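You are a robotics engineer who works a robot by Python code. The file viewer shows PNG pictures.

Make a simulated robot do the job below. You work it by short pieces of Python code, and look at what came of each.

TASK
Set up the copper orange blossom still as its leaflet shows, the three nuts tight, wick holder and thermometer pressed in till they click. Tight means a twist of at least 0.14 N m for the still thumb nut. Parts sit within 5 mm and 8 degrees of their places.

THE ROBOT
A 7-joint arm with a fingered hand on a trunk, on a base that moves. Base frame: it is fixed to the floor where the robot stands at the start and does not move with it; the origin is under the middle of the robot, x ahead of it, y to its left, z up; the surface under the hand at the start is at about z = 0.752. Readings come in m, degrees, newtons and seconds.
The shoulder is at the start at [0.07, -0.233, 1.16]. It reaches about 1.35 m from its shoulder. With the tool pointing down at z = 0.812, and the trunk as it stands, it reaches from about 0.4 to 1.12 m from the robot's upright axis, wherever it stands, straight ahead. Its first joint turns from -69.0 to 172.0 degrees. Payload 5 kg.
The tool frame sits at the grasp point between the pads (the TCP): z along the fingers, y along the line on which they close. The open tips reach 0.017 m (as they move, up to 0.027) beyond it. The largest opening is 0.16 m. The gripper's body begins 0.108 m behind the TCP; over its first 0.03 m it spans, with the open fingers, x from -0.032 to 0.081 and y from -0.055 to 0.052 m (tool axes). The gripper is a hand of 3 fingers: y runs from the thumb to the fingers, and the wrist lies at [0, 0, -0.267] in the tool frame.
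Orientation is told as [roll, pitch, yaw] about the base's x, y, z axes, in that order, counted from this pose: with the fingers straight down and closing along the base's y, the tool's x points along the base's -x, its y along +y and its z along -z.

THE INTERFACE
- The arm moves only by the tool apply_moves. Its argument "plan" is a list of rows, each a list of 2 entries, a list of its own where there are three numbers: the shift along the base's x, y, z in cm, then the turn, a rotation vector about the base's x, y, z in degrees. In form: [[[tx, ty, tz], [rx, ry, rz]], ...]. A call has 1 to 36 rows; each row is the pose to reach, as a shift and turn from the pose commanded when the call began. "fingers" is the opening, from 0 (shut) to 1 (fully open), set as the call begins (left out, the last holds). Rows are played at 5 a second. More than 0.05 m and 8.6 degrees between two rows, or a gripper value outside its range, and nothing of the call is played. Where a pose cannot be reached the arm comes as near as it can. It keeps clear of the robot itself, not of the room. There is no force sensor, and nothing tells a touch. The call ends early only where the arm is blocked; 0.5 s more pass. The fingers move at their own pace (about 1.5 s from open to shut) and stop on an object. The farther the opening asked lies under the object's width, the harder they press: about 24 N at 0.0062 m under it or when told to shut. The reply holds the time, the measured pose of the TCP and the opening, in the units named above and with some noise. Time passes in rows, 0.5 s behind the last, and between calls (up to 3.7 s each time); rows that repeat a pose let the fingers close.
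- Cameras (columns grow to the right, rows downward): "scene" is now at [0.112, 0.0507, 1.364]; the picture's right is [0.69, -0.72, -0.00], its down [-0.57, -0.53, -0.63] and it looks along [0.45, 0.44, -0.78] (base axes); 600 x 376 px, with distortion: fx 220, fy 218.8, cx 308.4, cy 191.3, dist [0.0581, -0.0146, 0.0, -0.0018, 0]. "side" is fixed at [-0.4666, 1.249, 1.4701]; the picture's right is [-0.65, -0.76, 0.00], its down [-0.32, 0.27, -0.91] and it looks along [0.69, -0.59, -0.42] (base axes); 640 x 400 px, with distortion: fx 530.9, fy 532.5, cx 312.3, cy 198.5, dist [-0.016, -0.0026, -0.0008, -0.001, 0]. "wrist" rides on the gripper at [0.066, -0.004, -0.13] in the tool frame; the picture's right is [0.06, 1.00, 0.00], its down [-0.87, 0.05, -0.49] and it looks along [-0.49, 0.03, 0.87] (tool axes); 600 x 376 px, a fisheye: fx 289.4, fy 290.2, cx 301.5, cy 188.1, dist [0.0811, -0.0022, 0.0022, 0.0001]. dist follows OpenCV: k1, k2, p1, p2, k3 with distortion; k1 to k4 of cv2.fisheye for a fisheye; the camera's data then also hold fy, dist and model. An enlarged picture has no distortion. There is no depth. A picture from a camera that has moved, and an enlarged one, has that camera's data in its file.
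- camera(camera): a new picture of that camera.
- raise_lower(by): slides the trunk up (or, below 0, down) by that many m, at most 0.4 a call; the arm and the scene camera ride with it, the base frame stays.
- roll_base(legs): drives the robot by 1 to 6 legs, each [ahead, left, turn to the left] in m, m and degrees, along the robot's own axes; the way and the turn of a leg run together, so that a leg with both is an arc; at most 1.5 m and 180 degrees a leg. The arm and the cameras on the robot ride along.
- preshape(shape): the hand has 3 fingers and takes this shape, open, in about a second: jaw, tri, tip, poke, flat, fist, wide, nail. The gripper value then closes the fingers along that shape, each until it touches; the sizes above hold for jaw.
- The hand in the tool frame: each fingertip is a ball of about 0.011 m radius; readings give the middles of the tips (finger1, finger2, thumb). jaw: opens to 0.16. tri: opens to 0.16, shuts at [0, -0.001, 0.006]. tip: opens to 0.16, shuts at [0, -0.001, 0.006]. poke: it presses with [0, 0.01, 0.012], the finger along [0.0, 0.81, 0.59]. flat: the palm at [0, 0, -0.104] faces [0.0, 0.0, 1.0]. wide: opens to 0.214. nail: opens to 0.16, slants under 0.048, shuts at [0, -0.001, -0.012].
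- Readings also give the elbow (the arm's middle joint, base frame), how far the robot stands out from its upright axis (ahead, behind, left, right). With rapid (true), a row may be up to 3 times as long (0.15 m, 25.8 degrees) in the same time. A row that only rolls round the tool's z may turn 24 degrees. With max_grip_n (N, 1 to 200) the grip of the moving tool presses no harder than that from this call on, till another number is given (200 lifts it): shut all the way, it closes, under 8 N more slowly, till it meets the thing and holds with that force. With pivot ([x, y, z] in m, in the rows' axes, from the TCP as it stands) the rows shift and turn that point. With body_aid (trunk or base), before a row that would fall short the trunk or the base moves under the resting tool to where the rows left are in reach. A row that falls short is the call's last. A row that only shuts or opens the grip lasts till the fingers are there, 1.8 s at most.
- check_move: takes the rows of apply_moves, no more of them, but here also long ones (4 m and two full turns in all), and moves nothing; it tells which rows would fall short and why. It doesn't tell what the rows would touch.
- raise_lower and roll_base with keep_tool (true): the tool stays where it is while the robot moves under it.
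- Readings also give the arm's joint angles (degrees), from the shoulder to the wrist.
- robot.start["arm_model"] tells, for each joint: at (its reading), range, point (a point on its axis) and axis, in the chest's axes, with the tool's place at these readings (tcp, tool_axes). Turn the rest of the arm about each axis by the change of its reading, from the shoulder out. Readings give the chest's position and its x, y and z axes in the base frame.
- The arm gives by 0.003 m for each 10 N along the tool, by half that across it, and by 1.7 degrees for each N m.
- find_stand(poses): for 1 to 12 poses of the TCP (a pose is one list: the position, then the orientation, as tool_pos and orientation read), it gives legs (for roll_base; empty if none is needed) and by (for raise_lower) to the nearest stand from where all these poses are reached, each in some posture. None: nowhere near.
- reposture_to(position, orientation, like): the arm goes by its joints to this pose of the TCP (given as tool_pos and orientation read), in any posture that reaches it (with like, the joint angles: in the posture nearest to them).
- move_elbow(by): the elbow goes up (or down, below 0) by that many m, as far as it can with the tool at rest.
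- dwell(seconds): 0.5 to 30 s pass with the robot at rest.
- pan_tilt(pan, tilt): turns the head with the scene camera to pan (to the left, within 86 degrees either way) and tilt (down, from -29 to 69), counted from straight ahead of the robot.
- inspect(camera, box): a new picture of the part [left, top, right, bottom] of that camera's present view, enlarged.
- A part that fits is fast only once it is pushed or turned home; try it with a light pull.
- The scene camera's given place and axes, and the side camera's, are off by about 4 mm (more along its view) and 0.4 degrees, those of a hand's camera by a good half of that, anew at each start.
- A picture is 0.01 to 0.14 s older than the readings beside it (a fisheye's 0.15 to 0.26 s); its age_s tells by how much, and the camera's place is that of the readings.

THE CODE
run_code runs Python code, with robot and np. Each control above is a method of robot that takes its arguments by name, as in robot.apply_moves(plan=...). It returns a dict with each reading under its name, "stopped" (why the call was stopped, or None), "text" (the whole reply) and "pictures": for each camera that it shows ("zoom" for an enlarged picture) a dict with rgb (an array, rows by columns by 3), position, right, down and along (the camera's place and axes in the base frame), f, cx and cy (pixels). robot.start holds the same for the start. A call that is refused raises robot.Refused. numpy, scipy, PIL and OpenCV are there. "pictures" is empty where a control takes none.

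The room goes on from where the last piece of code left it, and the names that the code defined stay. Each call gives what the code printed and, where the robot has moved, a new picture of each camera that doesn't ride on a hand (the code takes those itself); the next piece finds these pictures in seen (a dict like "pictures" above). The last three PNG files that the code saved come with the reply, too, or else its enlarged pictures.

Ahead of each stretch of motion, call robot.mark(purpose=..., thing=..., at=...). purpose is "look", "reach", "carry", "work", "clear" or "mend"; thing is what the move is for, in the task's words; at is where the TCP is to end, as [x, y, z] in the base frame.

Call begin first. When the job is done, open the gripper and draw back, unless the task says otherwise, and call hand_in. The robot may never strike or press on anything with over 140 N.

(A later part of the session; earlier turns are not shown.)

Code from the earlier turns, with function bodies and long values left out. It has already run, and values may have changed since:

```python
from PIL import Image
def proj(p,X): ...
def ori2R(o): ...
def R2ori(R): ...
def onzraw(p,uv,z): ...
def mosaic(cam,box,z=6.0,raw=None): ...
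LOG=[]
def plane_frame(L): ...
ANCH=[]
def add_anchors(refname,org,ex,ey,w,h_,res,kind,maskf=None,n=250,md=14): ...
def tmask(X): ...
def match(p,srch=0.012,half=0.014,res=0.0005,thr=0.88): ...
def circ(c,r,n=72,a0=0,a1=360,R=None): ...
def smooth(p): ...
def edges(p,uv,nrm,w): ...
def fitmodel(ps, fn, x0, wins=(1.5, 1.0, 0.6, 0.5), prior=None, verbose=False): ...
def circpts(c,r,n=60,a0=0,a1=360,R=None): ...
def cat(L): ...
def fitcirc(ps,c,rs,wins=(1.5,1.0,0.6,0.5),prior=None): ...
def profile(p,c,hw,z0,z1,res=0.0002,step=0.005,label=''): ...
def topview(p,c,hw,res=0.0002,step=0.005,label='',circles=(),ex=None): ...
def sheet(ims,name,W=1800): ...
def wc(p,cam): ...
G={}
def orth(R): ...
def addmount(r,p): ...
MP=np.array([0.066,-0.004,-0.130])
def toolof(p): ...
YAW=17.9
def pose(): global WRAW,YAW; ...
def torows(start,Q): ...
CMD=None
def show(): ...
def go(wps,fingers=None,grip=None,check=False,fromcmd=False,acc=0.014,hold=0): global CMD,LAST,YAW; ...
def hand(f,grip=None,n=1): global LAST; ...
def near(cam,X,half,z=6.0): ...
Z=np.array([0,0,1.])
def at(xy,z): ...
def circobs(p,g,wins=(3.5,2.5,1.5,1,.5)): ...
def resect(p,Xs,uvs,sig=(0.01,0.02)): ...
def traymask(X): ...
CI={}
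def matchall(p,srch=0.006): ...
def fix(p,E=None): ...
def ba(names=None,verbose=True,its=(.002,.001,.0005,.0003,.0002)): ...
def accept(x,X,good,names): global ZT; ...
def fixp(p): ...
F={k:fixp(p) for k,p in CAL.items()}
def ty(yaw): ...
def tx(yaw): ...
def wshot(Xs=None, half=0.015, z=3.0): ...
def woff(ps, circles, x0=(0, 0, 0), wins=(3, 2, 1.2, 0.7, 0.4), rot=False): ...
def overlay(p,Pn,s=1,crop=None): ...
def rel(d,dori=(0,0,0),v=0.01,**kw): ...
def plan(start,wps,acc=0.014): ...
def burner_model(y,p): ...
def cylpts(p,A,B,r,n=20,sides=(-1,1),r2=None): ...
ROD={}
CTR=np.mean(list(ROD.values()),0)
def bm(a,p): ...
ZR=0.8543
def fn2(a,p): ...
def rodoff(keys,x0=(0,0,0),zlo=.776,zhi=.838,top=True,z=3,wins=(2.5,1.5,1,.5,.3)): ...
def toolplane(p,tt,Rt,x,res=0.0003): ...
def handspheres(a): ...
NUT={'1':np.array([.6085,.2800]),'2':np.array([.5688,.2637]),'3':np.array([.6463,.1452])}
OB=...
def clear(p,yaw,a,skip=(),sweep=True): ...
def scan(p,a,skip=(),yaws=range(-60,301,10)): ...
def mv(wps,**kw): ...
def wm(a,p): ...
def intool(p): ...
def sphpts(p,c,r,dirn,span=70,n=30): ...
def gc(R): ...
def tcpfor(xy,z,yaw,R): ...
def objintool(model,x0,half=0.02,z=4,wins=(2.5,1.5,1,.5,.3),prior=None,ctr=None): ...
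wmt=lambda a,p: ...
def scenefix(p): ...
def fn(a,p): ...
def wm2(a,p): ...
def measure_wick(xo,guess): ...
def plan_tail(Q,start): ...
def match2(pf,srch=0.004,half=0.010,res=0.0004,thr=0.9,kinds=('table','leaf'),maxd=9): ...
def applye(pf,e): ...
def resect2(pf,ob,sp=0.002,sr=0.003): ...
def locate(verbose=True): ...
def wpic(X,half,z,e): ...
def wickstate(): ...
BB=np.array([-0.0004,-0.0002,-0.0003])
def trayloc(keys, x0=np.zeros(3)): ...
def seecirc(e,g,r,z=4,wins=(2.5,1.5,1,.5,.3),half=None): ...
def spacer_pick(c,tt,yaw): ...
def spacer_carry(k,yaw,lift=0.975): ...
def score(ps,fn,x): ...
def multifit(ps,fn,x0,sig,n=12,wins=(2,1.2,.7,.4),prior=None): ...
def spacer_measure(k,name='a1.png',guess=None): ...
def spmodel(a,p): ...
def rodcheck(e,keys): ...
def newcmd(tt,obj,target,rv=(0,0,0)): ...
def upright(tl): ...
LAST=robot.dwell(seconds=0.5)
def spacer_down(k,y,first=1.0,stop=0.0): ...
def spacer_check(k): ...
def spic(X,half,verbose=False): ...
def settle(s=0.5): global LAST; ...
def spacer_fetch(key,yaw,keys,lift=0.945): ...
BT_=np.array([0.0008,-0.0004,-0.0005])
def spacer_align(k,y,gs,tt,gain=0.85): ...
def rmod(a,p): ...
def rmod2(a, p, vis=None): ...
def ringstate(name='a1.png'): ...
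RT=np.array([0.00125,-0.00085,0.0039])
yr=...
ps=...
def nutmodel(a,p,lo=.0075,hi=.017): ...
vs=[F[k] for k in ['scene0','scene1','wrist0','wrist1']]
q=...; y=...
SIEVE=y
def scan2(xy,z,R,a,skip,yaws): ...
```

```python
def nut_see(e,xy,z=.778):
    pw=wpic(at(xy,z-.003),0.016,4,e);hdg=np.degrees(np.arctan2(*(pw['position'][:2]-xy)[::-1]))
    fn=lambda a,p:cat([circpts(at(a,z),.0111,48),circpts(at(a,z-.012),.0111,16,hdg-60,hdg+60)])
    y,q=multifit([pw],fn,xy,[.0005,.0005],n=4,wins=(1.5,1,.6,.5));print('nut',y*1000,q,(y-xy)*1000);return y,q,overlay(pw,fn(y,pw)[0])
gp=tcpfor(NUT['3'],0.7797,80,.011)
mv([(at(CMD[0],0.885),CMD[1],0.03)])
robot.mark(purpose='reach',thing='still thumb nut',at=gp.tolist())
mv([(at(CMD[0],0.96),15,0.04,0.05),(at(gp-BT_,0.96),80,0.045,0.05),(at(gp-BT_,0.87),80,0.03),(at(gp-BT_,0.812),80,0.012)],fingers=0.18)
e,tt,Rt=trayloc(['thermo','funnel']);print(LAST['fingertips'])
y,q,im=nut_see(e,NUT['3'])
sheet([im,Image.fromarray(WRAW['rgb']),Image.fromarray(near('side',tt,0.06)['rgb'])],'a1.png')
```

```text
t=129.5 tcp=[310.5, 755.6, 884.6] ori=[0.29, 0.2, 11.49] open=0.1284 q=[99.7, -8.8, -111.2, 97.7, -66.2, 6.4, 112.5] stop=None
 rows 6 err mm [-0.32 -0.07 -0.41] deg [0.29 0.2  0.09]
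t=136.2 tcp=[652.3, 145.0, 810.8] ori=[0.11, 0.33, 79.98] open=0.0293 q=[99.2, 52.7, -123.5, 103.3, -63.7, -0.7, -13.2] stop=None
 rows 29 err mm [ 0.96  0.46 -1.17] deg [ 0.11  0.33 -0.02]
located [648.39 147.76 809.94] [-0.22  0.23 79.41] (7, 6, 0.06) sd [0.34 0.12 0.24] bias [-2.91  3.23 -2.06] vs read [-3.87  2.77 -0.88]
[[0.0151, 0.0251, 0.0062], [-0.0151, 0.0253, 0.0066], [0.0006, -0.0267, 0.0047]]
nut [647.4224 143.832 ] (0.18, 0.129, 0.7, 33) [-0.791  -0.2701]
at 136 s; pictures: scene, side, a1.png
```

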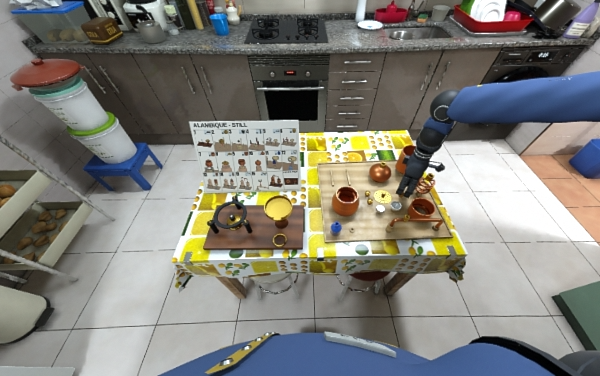

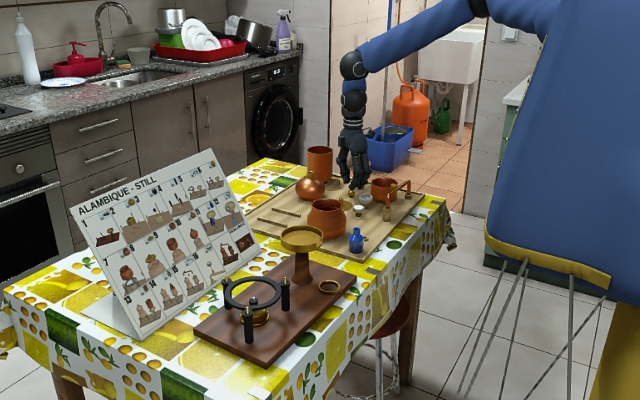

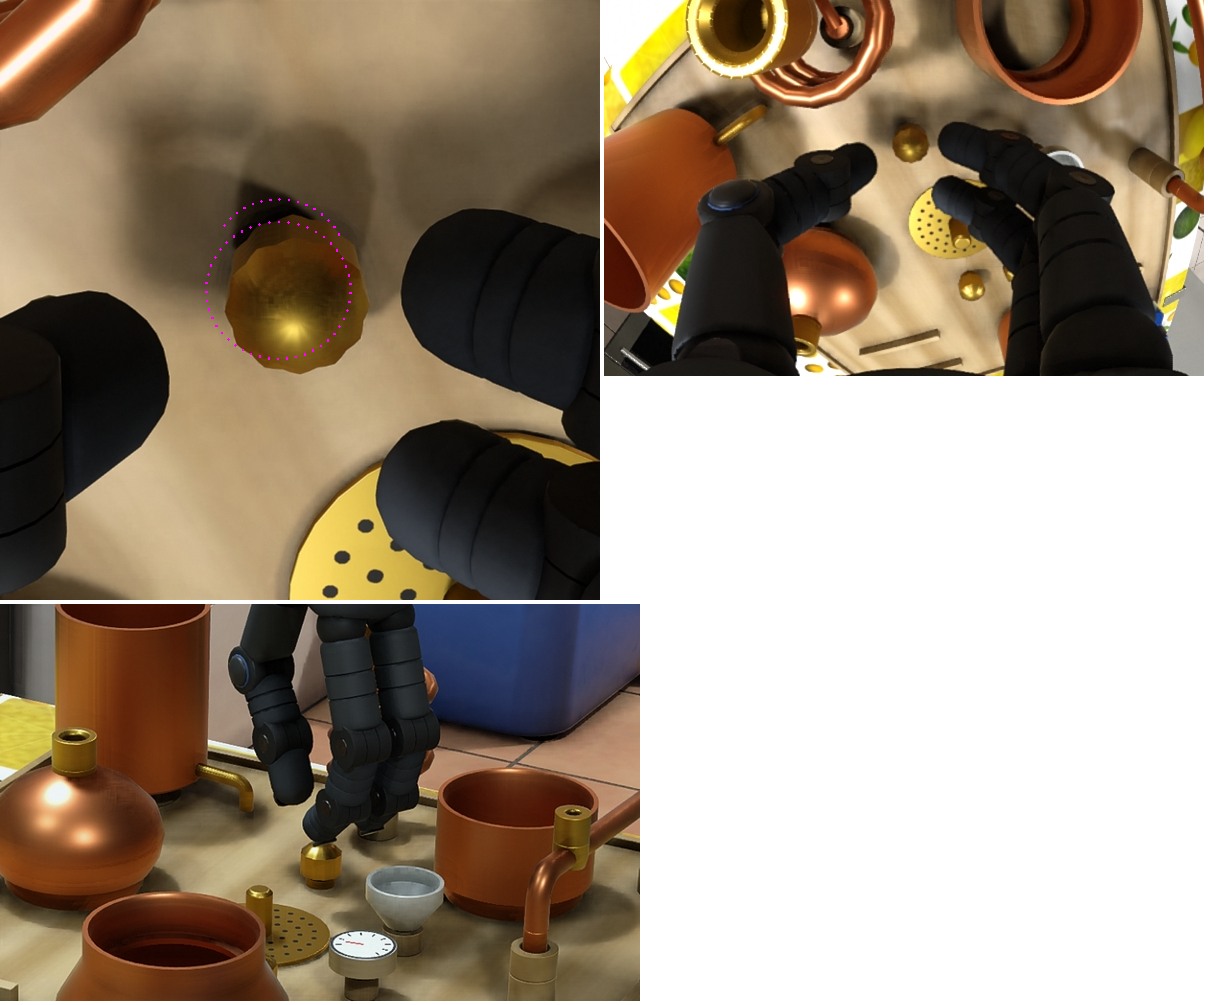

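```python
G['sieve']=SIEVE[:4].copy()
def rimloc(keys,x0=None,extra=()):
    t,o=pose();x0=(CMD[0]+BT_-t) if x0 is None else x0
    cs=[G[k] for k in keys]+list(extra);ps=[fix(near('wrist',c[:3]-x0,(c[3]+.004,c[3]+.004,.004),3)) for c in cs]
    for p,c in zip(ps,cs): p['_c']=c
    fn=lambda x,p:cat([circpts(p['_c'][:3]-x,r,80) for r in p['_c'][3:]])
    x,q=multifit(ps,fn,x0,[.001,.001,.001],n=6,wins=(2,1.2,.7,.4),prior=[.003]*3)
    print('rimloc',((t+x)*1000).round(2),q,'bias',((t+x-CMD[0])*1000).round(2))
    return np.r_[x,0,0,0],t+x,ori2R(o),[overlay(p,fn(x,p)[0],0.6) for p in ps]
e,tt,Rt,ims=rimloc(['column','sieve'],extra=[np.r_[NUT['3'],.778,.0111],np.r_[NUT['1'],.778,.0111]])
y,q,im=nut_see(e,NUT['3']);sheet(ims+[im],'a1.png')
```

```text
rimloc [651.78 144.84 811.27] (0.56, 0.104, 0.85, 311) bias [ 0.48  0.32 -0.73]
nut [648.1979 144.1791] (0.6, 0.18, 0.62, 64) [-0.0155  0.0771]
at 136 s; pictures: a1.png
```

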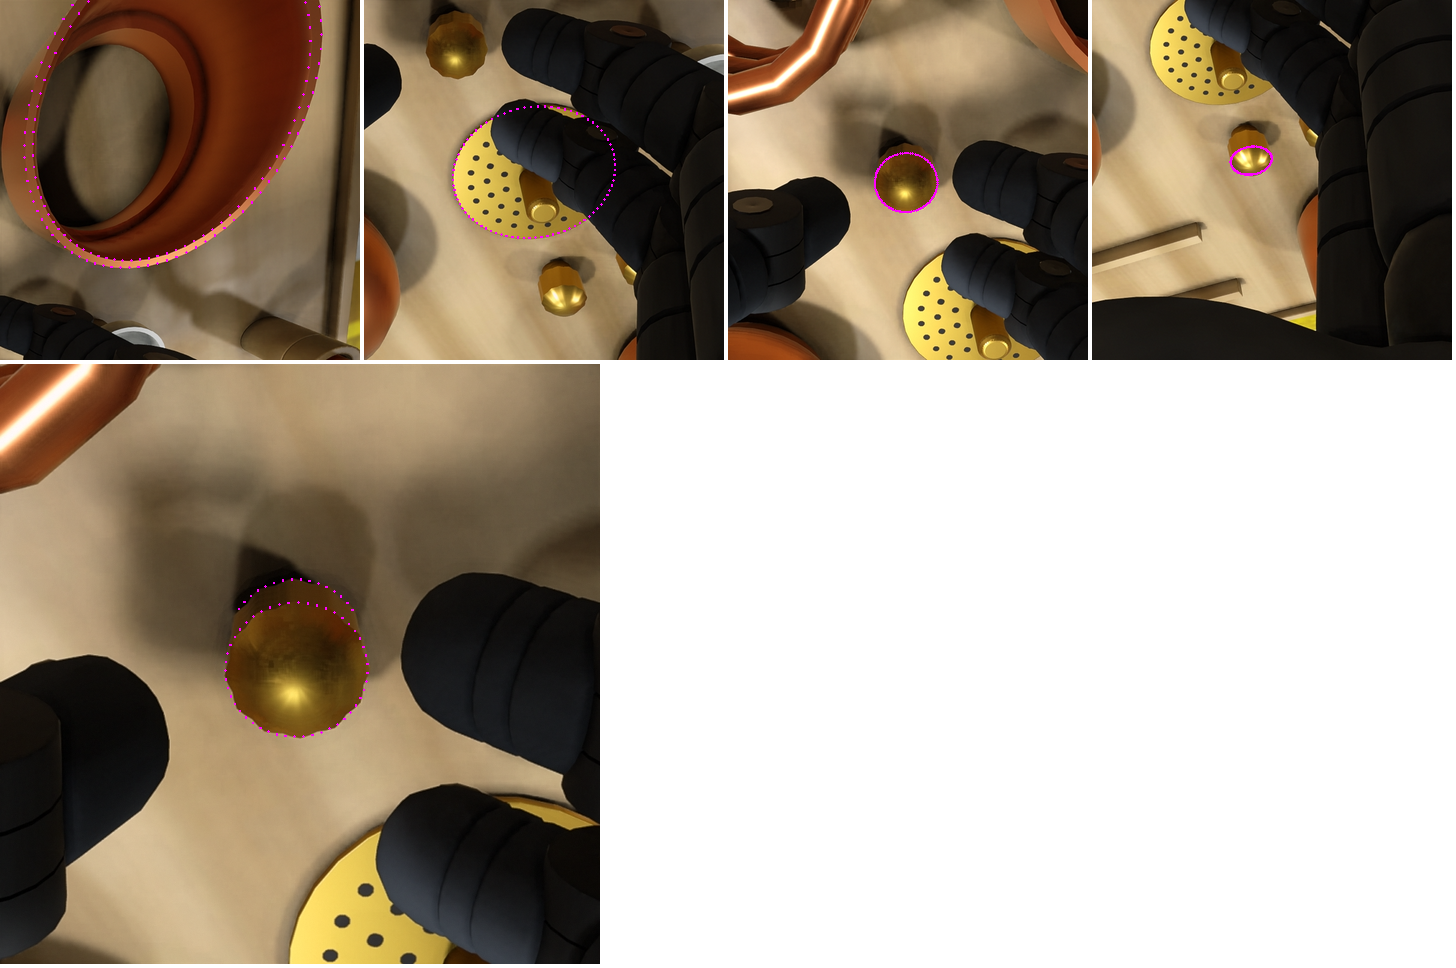

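```python
def nut_pick(y,tt,yaw,z=0.779):
    gp=tcpfor(y,z,yaw,.011);b=tt-CMD[0]
    mv([(at(gp-b,0.795),yaw,0.012,0.004),(gp-b,yaw,0.008)])
    hand(0,grip=10)
def nut_intool(x0):
    t,o=pose();pt=intool(near('wrist',t+ori2R(o)@x0,0.016,5))
    fn=lambda a,p:circpts([a[0],a[1],x0[2]],.0111,72)
    y,q=multifit([pt],fn,x0[:2],[.0007,.0007],n=6,wins=(1.5,1,.6,.5));print('nut in tool',(y*1000).round(2),q);return np.r_[y,x0[2]],overlay(pt,fn(y,pt)[0])
nut_pick(y,tt,80)
e,tt,Rt,ims=rimloc(['column','sieve'],extra=[np.r_[NUT['1'],.778,.0111]])
NT,im=nut_intool(np.array([0.0007,0.004,tt[2]-0.778]));print(NT*1000)
YS=288;oo=np.array([0,0,YS]);hv=at(ROD['A'],ZR+0.005+0.0188)-ori2R(oo)@NT
robot.mark(purpose='carry',thing='still thumb nut',at=hv.tolist())
mv([(at(CMD[0],0.80),80,0.012),(at(CMD[0],0.96),80,0.035,0.045),(at(hv-BB,0.95),YS,0.045,0.04),(hv-BB,YS,0.018)]);settle()
e,tt,Rt=locate()
NT2,im2=nut_intool(NT)
c=tt+Rt@NT2-0.012*Z
psd=fix(near('side',c,0.025));pc=spic(c,0.025)
sheet([im,im2,profile(psd,c,0.025,0.835,0.89,res=0.0001),profile(pc,c,0.025,0.835,0.89,res=0.0001)],'a1.png');print(c*1000,ROD['A']*1000)
```

```text
t=137.7 tcp=[652.2, 143.4, 779.9] ori=[0.2, 0.32, 79.9] open=0.0293 q=[96.3, 52.1, -123.5, 101.6, -61.7, -2.0, -14.1] stop=None
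 rows 7 err mm [ 0.56 -0.45  0.21] deg [ 0.2   0.32 -0.1 ]
t=139.2 tcp=[652.2, 143.3, 779.8] ori=[0.2, 0.32, 79.9] open=0.0124 q=[96.3, 52.1, -123.5, 101.6, -61.7, -2.0, -14.1] stop=None
 tips [[15.0, 16.1, 5.6], [-15.1, 16.5, 6.2], [0.0, -15.6, 3.9]]
rimloc [651.86 144.26 778.93] (0.53, 0.098, 0.93, 223) bias [ 0.25  0.38 -0.8 ]
nut in tool [0.84 4.57] (0.44, 0.15, 0.76, 58)
[0.8364 4.5679 0.9315]
t=148.4 tcp=[254.2, 801.1, 878.5] ori=[0.0, 0.24, 287.79] open=0.0117 q=[106.6, -18.2, -117.7, 96.1, -55.5, 12.0, -155.6] stop=None
 rows 39 err mm [ 1.24  1.51 -0.8 ] deg [ 0.    0.24 -0.21]
located [252.27 797.71 878.76] [  0.     0.29 287.79] (39, 30, 0.06) sd [0.12 0.07 0.16] bias [-0.71 -1.87 -0.57] vs read [-1.83 -3.38  0.23]
nut in tool [0.82 4.37] (0.46, 0.164, 0.69, 58)
[256.1738 799.8319 865.8317] [256.6588 801.593 ]
at 149 s; pictures: scene, side, a1.png
```

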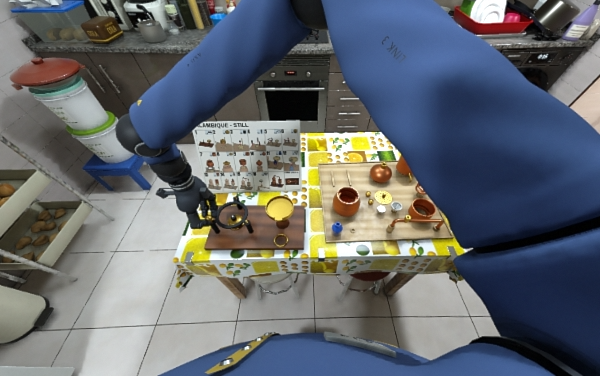

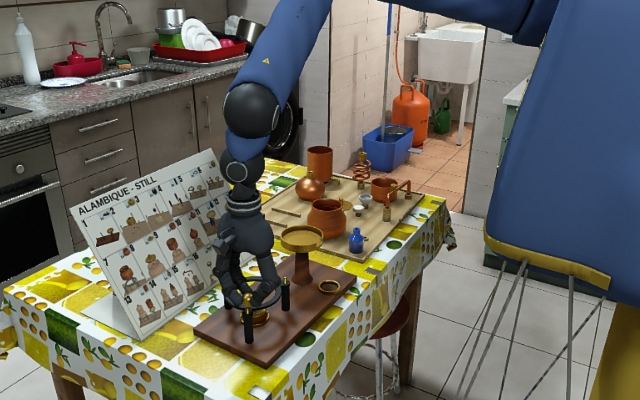

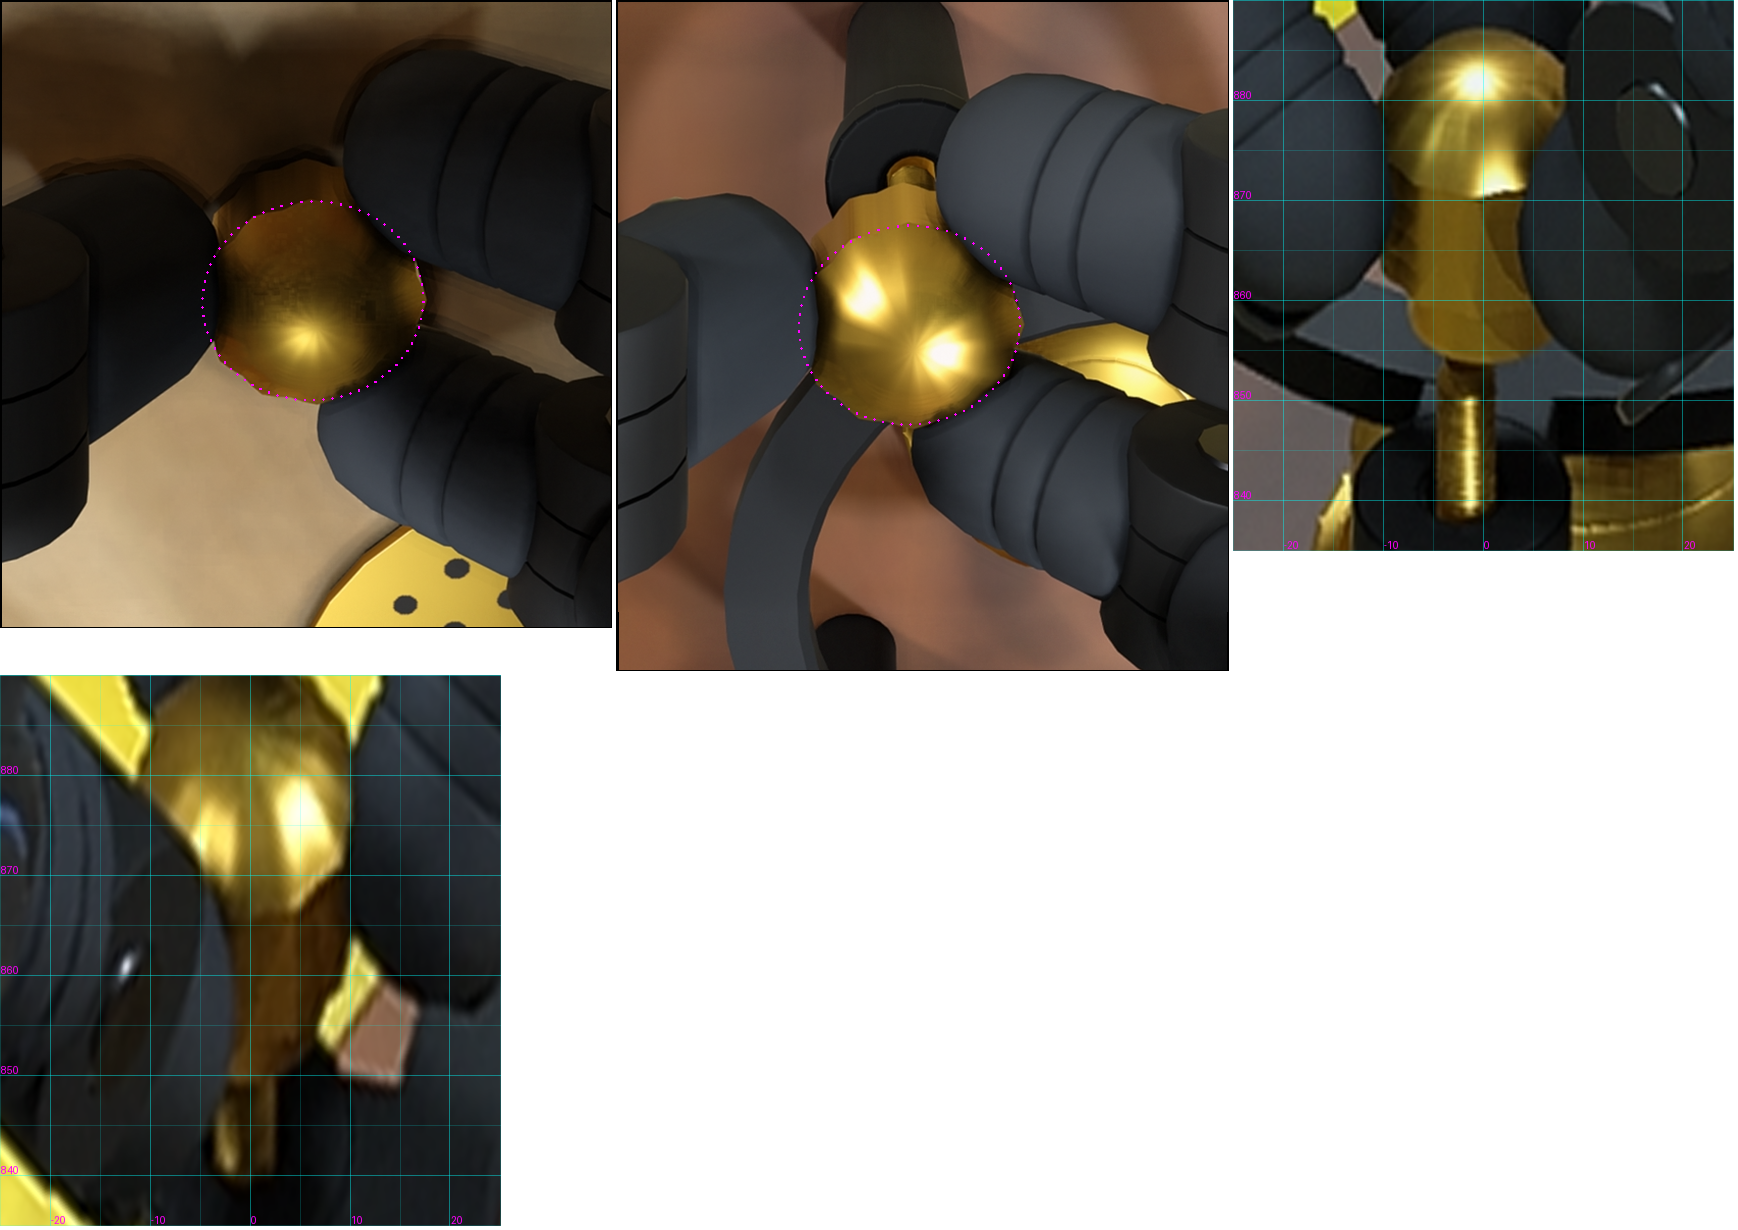

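```python
DM=np.array([0.00075,0.00045,0]);MP=MP-DM
_gc=gc
def gc(R): return _gc(R)-DM
BB=np.array([-0.00075,-0.0011,-0.0003]);BT_=np.array([-0.0001,-0.0007,-0.0007])
NT=NT2-DM
def nutstate(k,name='a1.png',pics=True):
    global NT
    e,tt,Rt=locate();n,im2=nut_intool(NT);c=tt+Rt@n;zb=c[2]-0.0188
    print('nut xy err',((c[:2]-ROD[k])*1000).round(2),'bottom z',round(zb*1000,2),LAST['fingertips'])
    if pics:
        psd=fix(near('side',at(ROD[k],zb+.008),0.025));pc=spic(at(ROD[k],zb+.008),0.025)
        sheet([im2,profile(psd,at(ROD[k],.85),0.025,0.83,0.885,res=0.0001),profile(pc,at(ROD[k],.85),0.025,0.83,0.885,res=0.0001)],name)
    return c,zb,n,tt,Rt
d=np.r_[ROD['A']-c[:2],0];c0=CMD[0]+d
robot.mark(purpose='work',thing='still thumb nut',at=at(c0,0.861).tolist())
mv([(c0-0.0035*Z,YS,0.004,0.001),(c0-0.0077*Z,YS,0.003)])
c,zb,n,tt,Rt=nutstate('A')
```

```text
t=150.3 tcp=[254.8, 803.3, 870.0] ori=[0.13, 0.22, 287.78] open=0.0117 q=[106.0, -18.7, -118.2, 95.5, -55.3, 11.7, -155.7] stop=None
 rows 6 err mm [ 1.33  1.94 -1.67] deg [ 0.13  0.22 -0.22]
located [252.35 800.53 872.25] [ -0.08   0.29 287.79] (33, 27, 0.08) sd [0.12 0.09 0.18] bias [-1.11 -0.82  0.62] vs read [-2.44 -2.76  2.28]
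nut in tool [-0.07  3.96] (0.49, 0.158, 0.76, 58)
nut xy err [-0.52  0.08] bottom z 852.51 [[0.015, 0.0161, 0.0056], [-0.0151, 0.0145, 0.0064], [0.0, -0.0156, 0.0039]]
at 150 s; pictures: scene, side, a1.png
```

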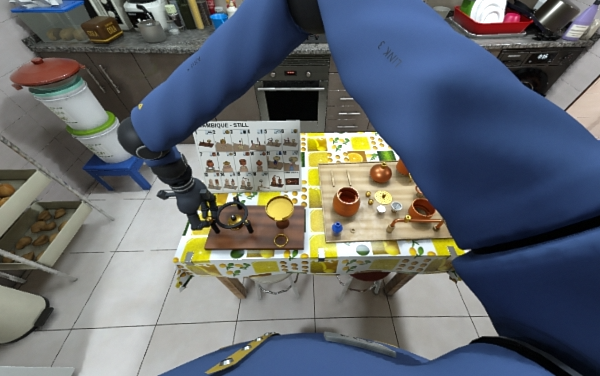

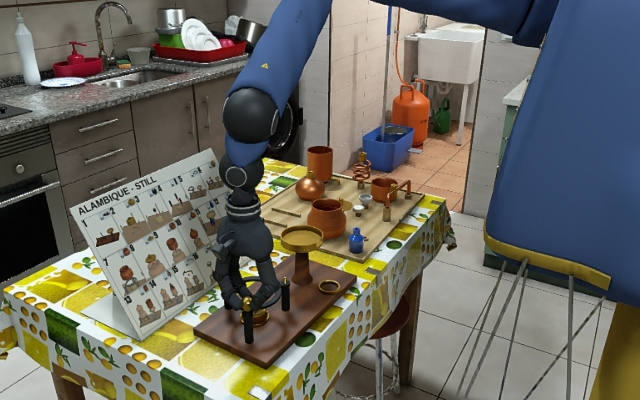

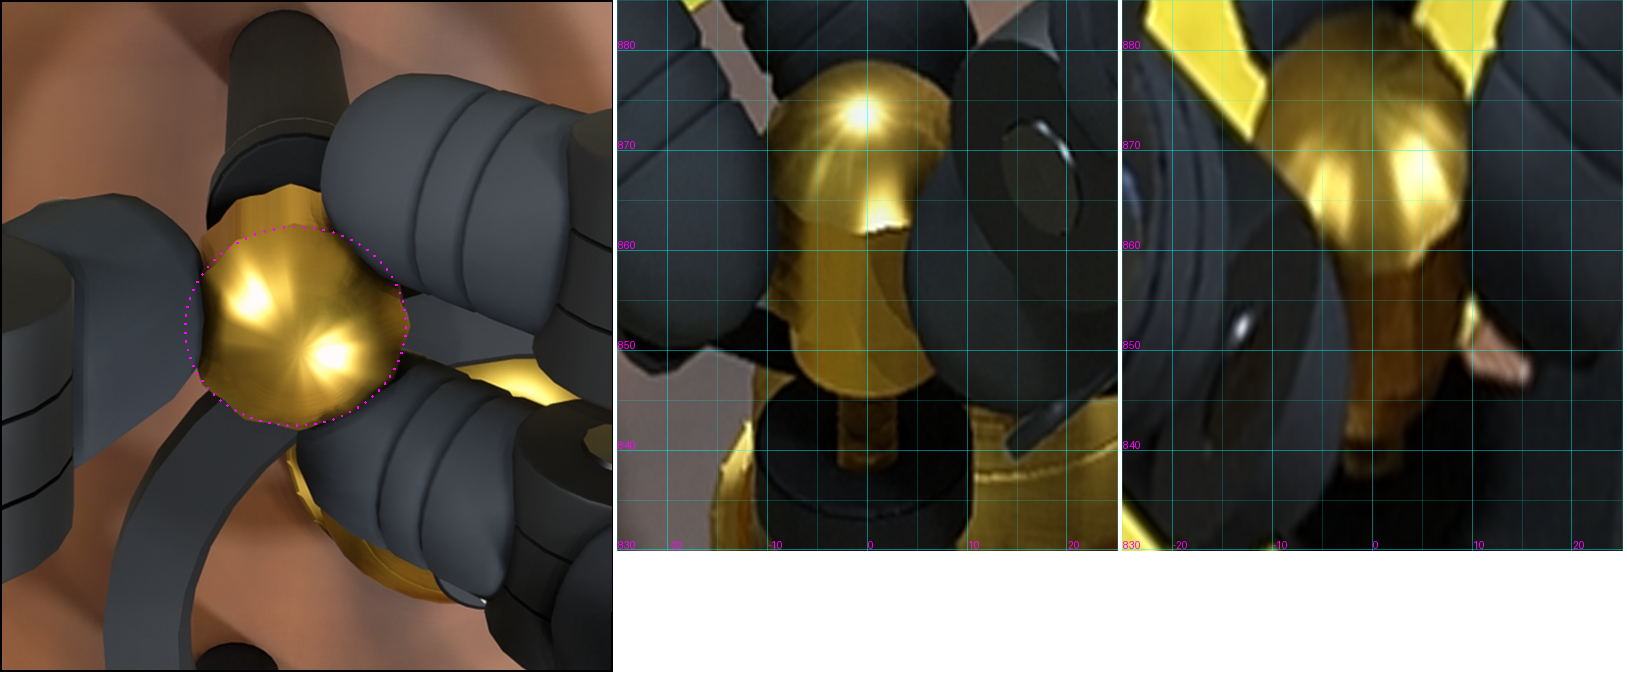

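```python
TAIL=(0.10,0.02,0.004,0,0)
def nutz(k,z0,wins=(2,1.2,.7,.4)):
    psd=fix(near('side',at(ROD[k],z0+.008),0.025));hdg=np.degrees(np.arctan2(*(psd['position'][:2]-ROD[k])[::-1]))
    fn=lambda a,p:circpts(at(ROD[k],a[0]),.0077,30,hdg-70,hdg+70)
    y,q=multifit([psd],fn,[z0],[.001],n=6,wins=wins);print('collar bottom z by side',(y*1000).round(2),q);return y[0]
print(nutz('A',.851))
rel([0,0,-0.004],v=0.003)
c,zb,n,tt,Rt=nutstate('A');zs=nutz('A',zb-.0005)
```

```text
collar bottom z by side [851.08] (0.88, 0.066, 1.0, 30)
0.851079092789119
t=151.5 tcp=[254.4, 803.7, 865.1] ori=[-0.01, 0.33, 287.73] open=0.0106 q=[105.7, -18.8, -118.5, 95.3, -55.1, 11.5, -155.8] stop=None
 rows 6 err mm [ 0.9   2.36 -2.5 ] deg [-0.01  0.33 -0.27]
located [252.21 801.09 866.77] [ -0.05   0.22 287.75] (30, 25, 0.12) sd [0.16 0.14 0.23] bias [-1.25 -0.25 -0.86] vs read [-2.15 -2.61  1.64]
nut in tool [0.02 3.34] (0.45, 0.186, 0.65, 60)
nut xy err [-1.27  0.54] bottom z 847.04 [[0.0143, 0.0155, 0.0065], [-0.0152, 0.0146, 0.0053], [0.0, -0.0172, 0.0053]]
collar bottom z by side [846.46] (0.81, 0.08, 1.0, 29)
at 152 s; pictures: scene, side, a1.png
```

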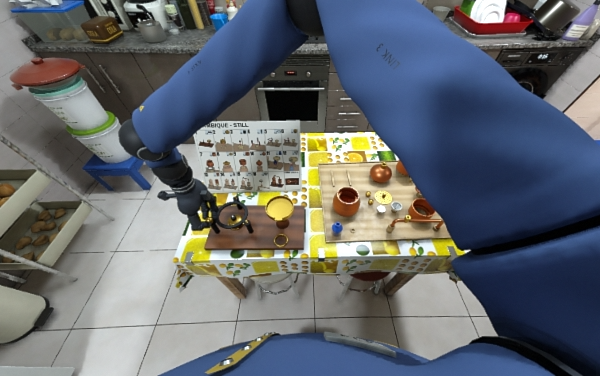

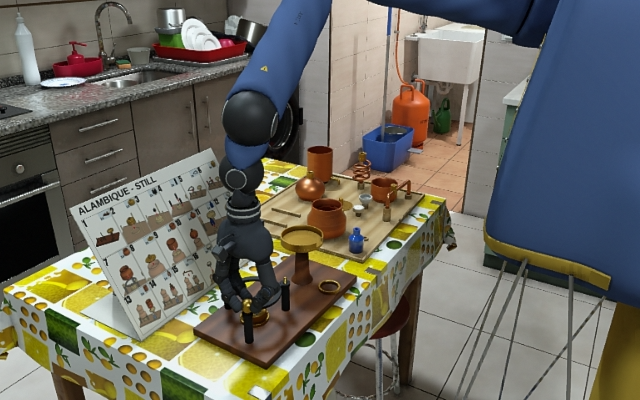

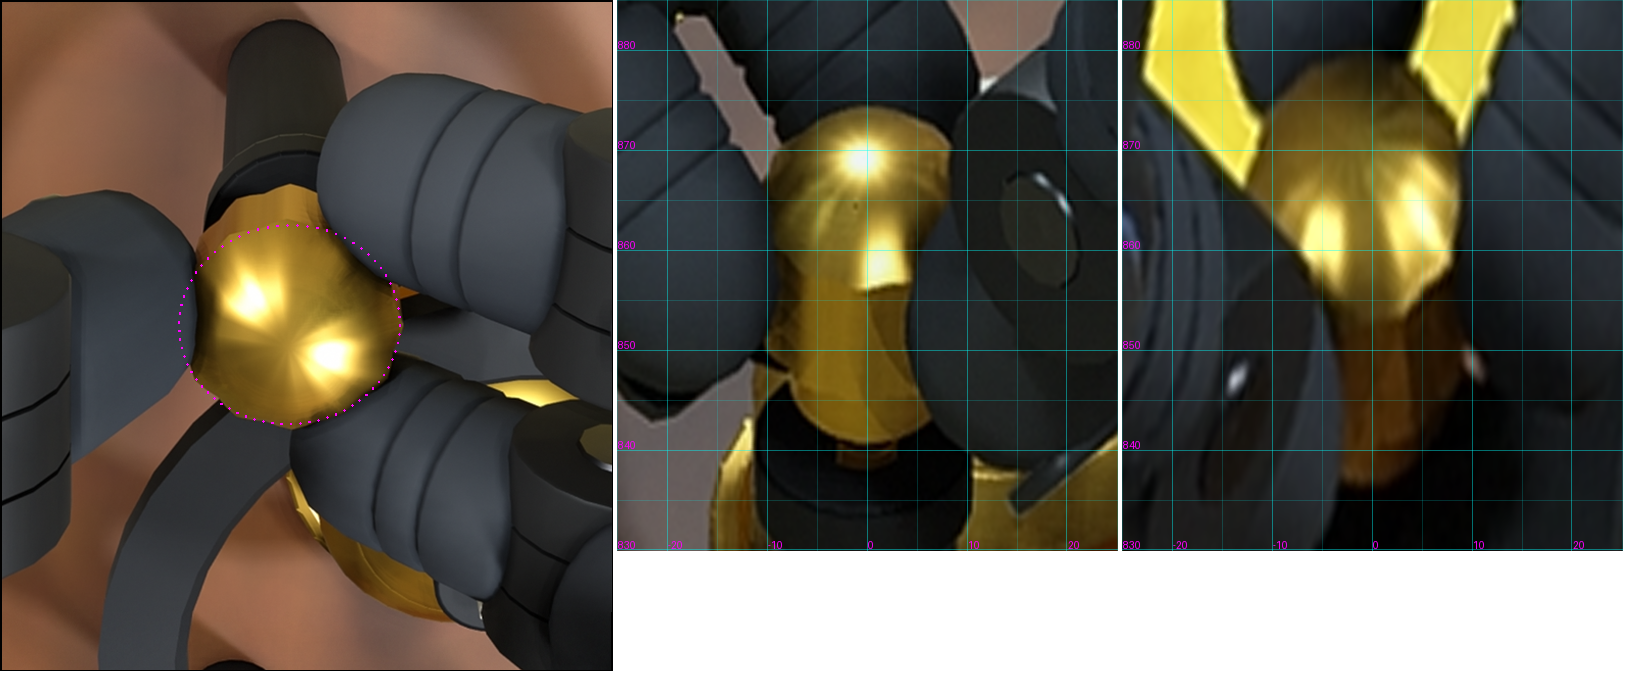

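```python
rel([0.001,-0.0006,-0.0035],v=0.003)
c,zb,n,tt,Rt=nutstate('A');zs=nutz('A',zb-.0005)
```

```text
t=152.8 tcp=[255.7, 803.6, 862.4] ori=[-0.06, 0.3, 287.79] open=0.0107 q=[105.5, -18.7, -118.7, 95.2, -55.0, 11.4, -155.9] stop=None
 rows 6 err mm [ 1.27  2.89 -1.78] deg [-0.06  0.3  -0.21]
located [253.17 800.62 863.95] [ -0.11   0.2  287.75] (23, 17, 0.13) sd [0.2  0.17 0.2 ] bias [-1.29 -0.13 -0.18] vs read [-2.56 -3.02  1.59]
nut in tool [-0.07  3.73] (0.49, 0.169, 0.67, 60)
nut xy err [0.08 0.1 ] bottom z 844.21 [[0.0143, 0.0155, 0.0065], [-0.0158, 0.0144, 0.0058], [0.0, -0.0172, 0.0053]]
collar bottom z by side [843.88] (0.92, 0.022, 0.97, 29)
at 153 s; pictures: scene, side, a1.png
```

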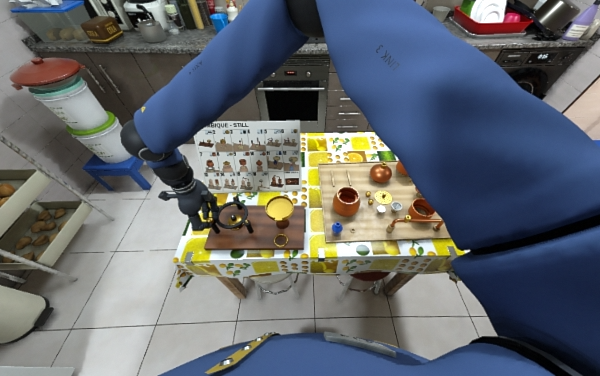

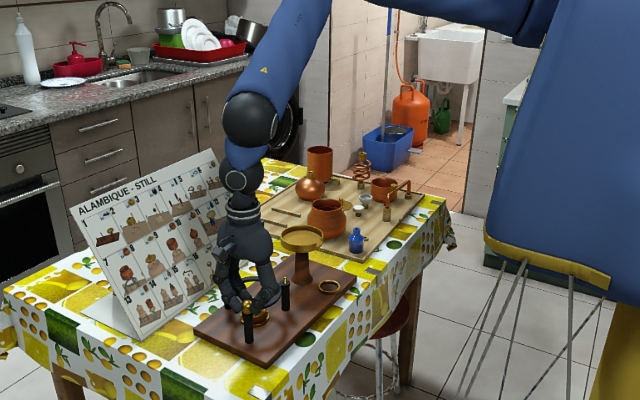

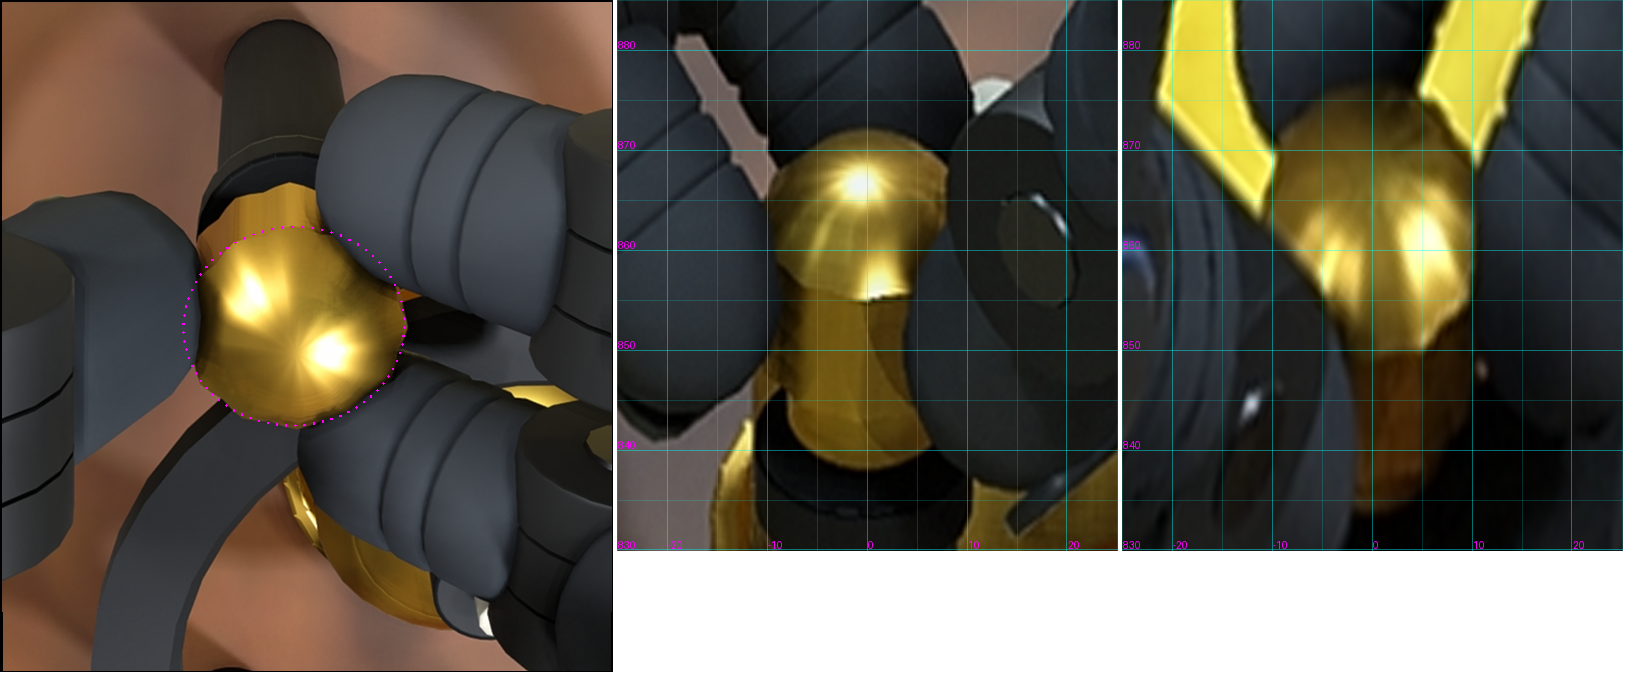

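```python
NC=np.array([0.0,0.0038,0])
def turn(dyaw,dz=0.0,dxy=(0,0),step=16.0,fingers=None,grip=None,hold=0,tail=(0.15,0.03,0,0)):
    global LAST,CMD,YAW
    st=CMD;y0=st[1][2];P=st[0]+ori2R(st[1])@NC
    n=int(np.ceil(abs(dyaw)/step))+2;w=np.ones(n);w[0]=w[-1]=0.3
    if n>4: w[1]=w[-2]=0.72
    s=np.cumsum(w)/w.sum();s=np.r_[np.zeros(hold),s[:-1],1-(1-s[-2])*np.array(tail)]
    Q=[]
    for a in s:
        o=np.array([st[1][0],st[1][1],y0+dyaw*a]);Q.append(np.r_[P+np.r_[dxy,dz]*a-ori2R(o)@NC,o])
    Q=np.array(Q);kw={}
    if fingers is not None: kw['fingers']=float(fingers)
    if grip is not None: kw['max_grip_n']=float(grip)
    if np.abs(np.diff(np.r_[y0,Q[:,5]])).max()>8.5: kw['rapid']=True
    LAST=robot.apply_moves(plan=torows(st,Q),**kw);LOG.append({k:v for k,v in LAST.items() if k!='pictures'})
    CMD=(Q[-1,:3].copy(),Q[-1,3:].copy());YAW=CMD[1][2];t,o=show();print(' rows',len(Q),'err mm',((t-CMD[0])*1000).round(2),'deg',(o-CMD[1]).round(2))
def boardcheck():
    out=[]
    psd=fix(near('side',at(CTR,.80),(0.09,0.09,0.03)));pc=spic(at(CTR,.80),(0.09,0.09,0.03))
    y,q=fitmodel([psd,pc],lambda a,p:circpts([a[0],a[1],.7803],.0306,60),CTR,wins=(1.5,1,.6,.4))
    ps=[fix(near('side',G['ringS'][:3],0.03)),spic(G['ringS'][:3],0.03)]
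    y2,q2=fitmodel(ps,lambda a,p:circpts([a[0],a[1],G['ringS'][2]],.0247,60),G['ringS'][:2],wins=(1.5,1,.6,.4))
    print('board: big ring',((y-CTR)*1000).round(2),q,'small ring',((y2-G['ringS'][:2])*1000).round(2),q2)
turn(-157,dz=-0.0010)
c,zb,n,tt,Rt=nutstate('A');zs=nutz('A',zb-.0005);boardcheck()
```

```text
t=156.0 tcp=[261.2, 804.7, 861.9] ori=[0.25, 0.1, 130.98] open=0.0114 q=[93.1, -14.5, -106.9, 91.5, -72.5, 2.5, -7.1] stop=None
 rows 15 err mm [ 0.24  0.28 -1.23] deg [ 0.25  0.1  -0.02]
located [259.5  804.04 863.52] [  0.29   0.2  131.03] (25, 23, 0.08) sd [0.26 0.25 0.22] bias [-1.43 -0.37  0.39] vs read [-1.67 -0.65  1.62]
nut in tool [-0.39  3.8 ] (0.53, 0.134, 0.76, 59)
nut xy err [-0.27  0.24] bottom z 843.81 [[0.0143, 0.0155, 0.0065], [-0.0152, 0.0159, 0.0049], [0.0, -0.0172, 0.0053]]
collar bottom z by side [843.49] (0.45, 0.068, 0.94, 16)
board: big ring [-0.16 -0.16] (0.174, 0.59, 69) small ring [0.07 0.02] (0.105, 0.8, 120)
at 156 s; pictures: scene, side, a1.png
```

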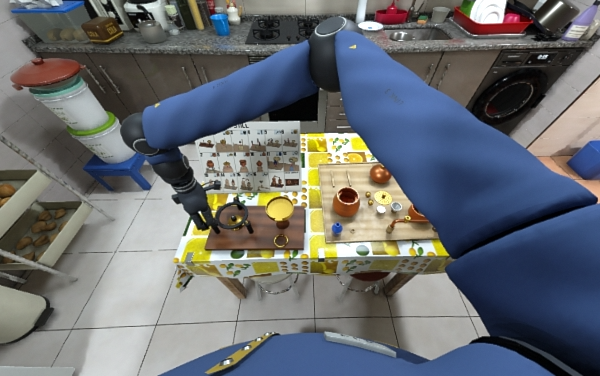

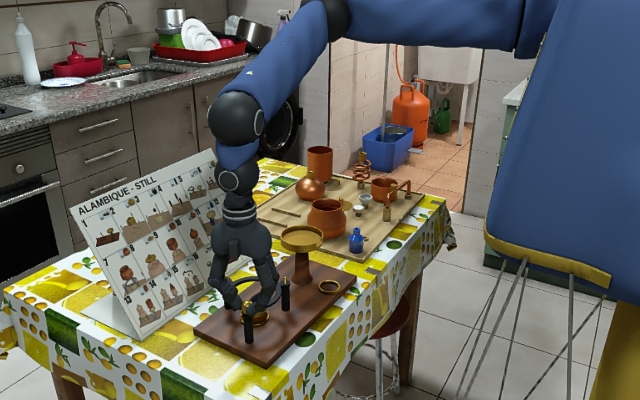

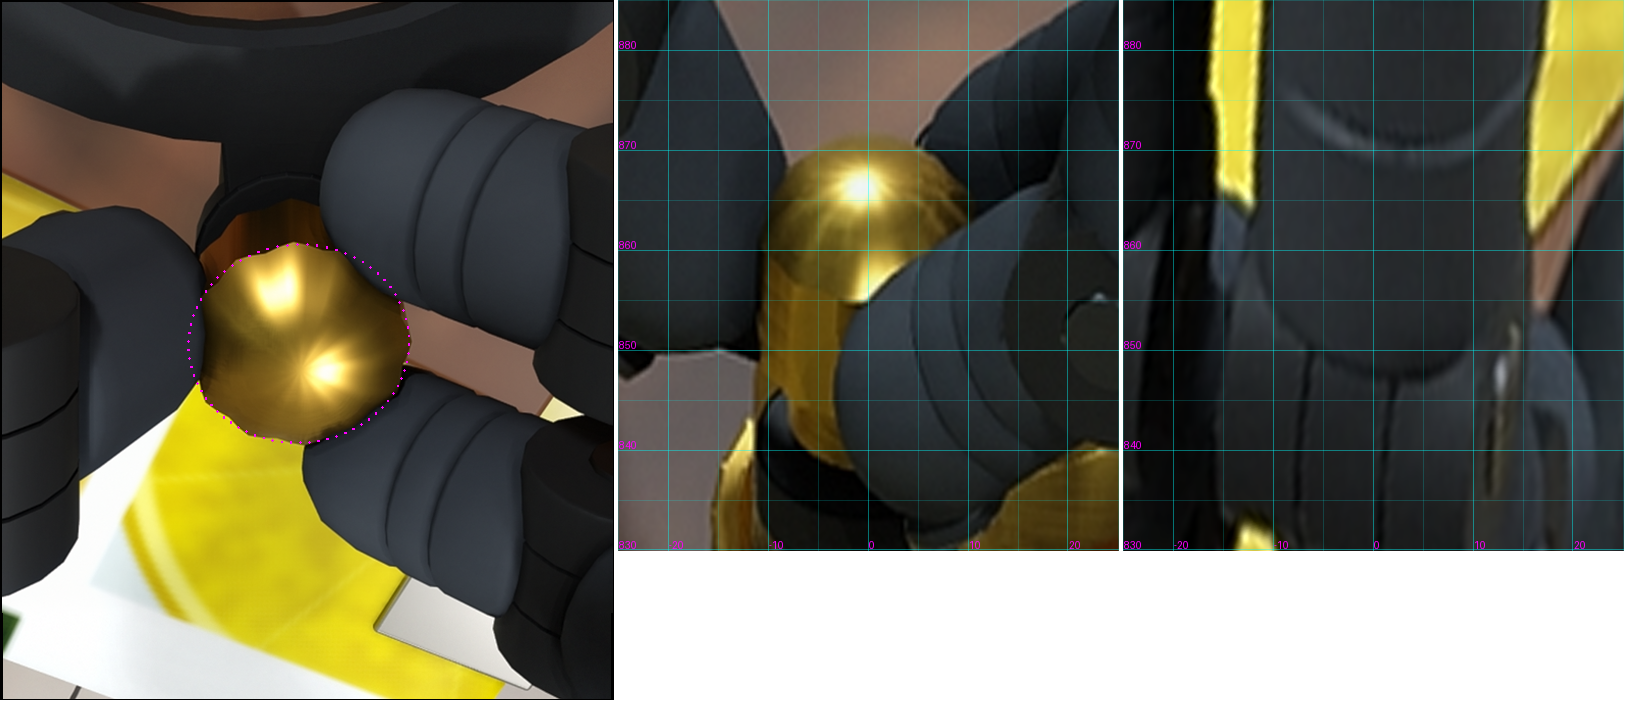

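```python
def nutphase(n,pt=None):
    t,o=pose()
    if pt is None: pt=intool(near('wrist',t+ori2R(o)@n,0.016,5))
    an=np.arange(0,360,1.5);Pn,Tn=circpts(n,.0111,len(an));uv=proj(pt,Pn);uv2=proj(pt,circ(n,.0121,len(an)));d=uv2-uv;sc=np.linalg.norm(d,axis=1)
    tt_,ok,g=edges(pt,uv,d/sc[:,None],0.75*sc.mean());r=tt_/sc
    vis=((an<22)|(an>312))|((an>72)&(an<100))|((an>165)&(an<232))
    m=ok&vis&(g>4);a=np.radians(an[m]);A=np.c_[np.ones(m.sum()),np.cos(a),np.sin(a),np.cos(12*a),np.sin(12*a)];w=np.ones(m.sum())
    for _ in range(5):
        co=np.linalg.lstsq(A*w[:,None],r[m]*w,rcond=None)[0];w=1/np.sqrt(1+((A@co-r[m])/0.12)**2)
    ph=np.degrees(np.arctan2(co[4],co[3]))/12%30
    return ph,np.hypot(co[3],co[4]),int(m.sum())
def nutinfo(k,name='a1.png',pics=True):
    c,zb,n,tt,Rt=nutstate(k,name,pics);ph,amp,m=nutphase(n);yw_=R2ori(Rt)[2]
    dy=(yw_-CMD[1][2]+180)%360-180
    print(f'phase in hand {ph:.1f} (amp {amp:.2f}, {m}); in world {(yw_+180-ph)%30:.1f}; yaw lag {dy:.2f}')
    hx=tt+Rt@NC;print('hand axis err',((hx[:2]-ROD[k])*1000).round(2))
    return c,zb,hx,tt
c,zb,hx,tt=nutinfo('A',pics=False)
turn(-174,dz=-0.0004,dxy=(ROD['A']-hx[:2])*0.5)
c,zb,hx,tt=nutinfo('A','a2.png');zs=nutz('A',zb-.0003)
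```

```text
located [259.48 804.03 863.45] [  0.27   0.2  131.03] (25, 23, 0.08) sd [0.27 0.27 0.22] bias [-1.46 -0.39  0.32] vs read [-1.69 -0.67  1.54]
nut in tool [-0.37  3.78] (0.53, 0.14, 0.8, 59)
nut xy err [-0.27  0.23] bottom z 843.73 [[0.0143, 0.0155, 0.0065], [-0.0152, 0.0159, 0.0049], [0.0, -0.0172, 0.0053]]
phase in hand 23.2 (amp 0.27, 108); in world 17.9; yaw lag 0.03
hand axis err [-0.04 -0.06]
t=159.4 tcp=[257.2, 801.3, 861.6] ori=[0.01, -0.02, -43.14] open=0.0127 q=[93.8, -14.3, -107.3, 92.8, -71.7, 2.7, 168.0] stop=None
 rows 16 err mm [ 1.7   2.14 -1.11] deg [ 0.01 -0.02 -0.14]
located [254.78 798.65 862.41] [ -0.11   0.09 -43.04] (33, 30, 0.07) sd [0.11 0.09 0.27] bias [-0.73 -0.52 -0.32] vs read [-2.43 -2.66  0.79]
nut in tool [-0.29  4.77] (0.53, 0.155, 0.83, 59)
nut xy err [1.58 0.35] bottom z 842.67 [[0.0143, 0.0159, 0.0061], [-0.0153, 0.0156, 0.0063], [-0.0008, -0.0166, 0.0042]]
phase in hand 22.5 (amp 0.26, 106); in world 24.5; yaw lag -0.04
hand axis err [ 0.71 -0.16]
collar bottom z by side [843.61] (0.41, 0.229, 0.57, 21)
at 159 s; pictures: scene, side, a2.png
```

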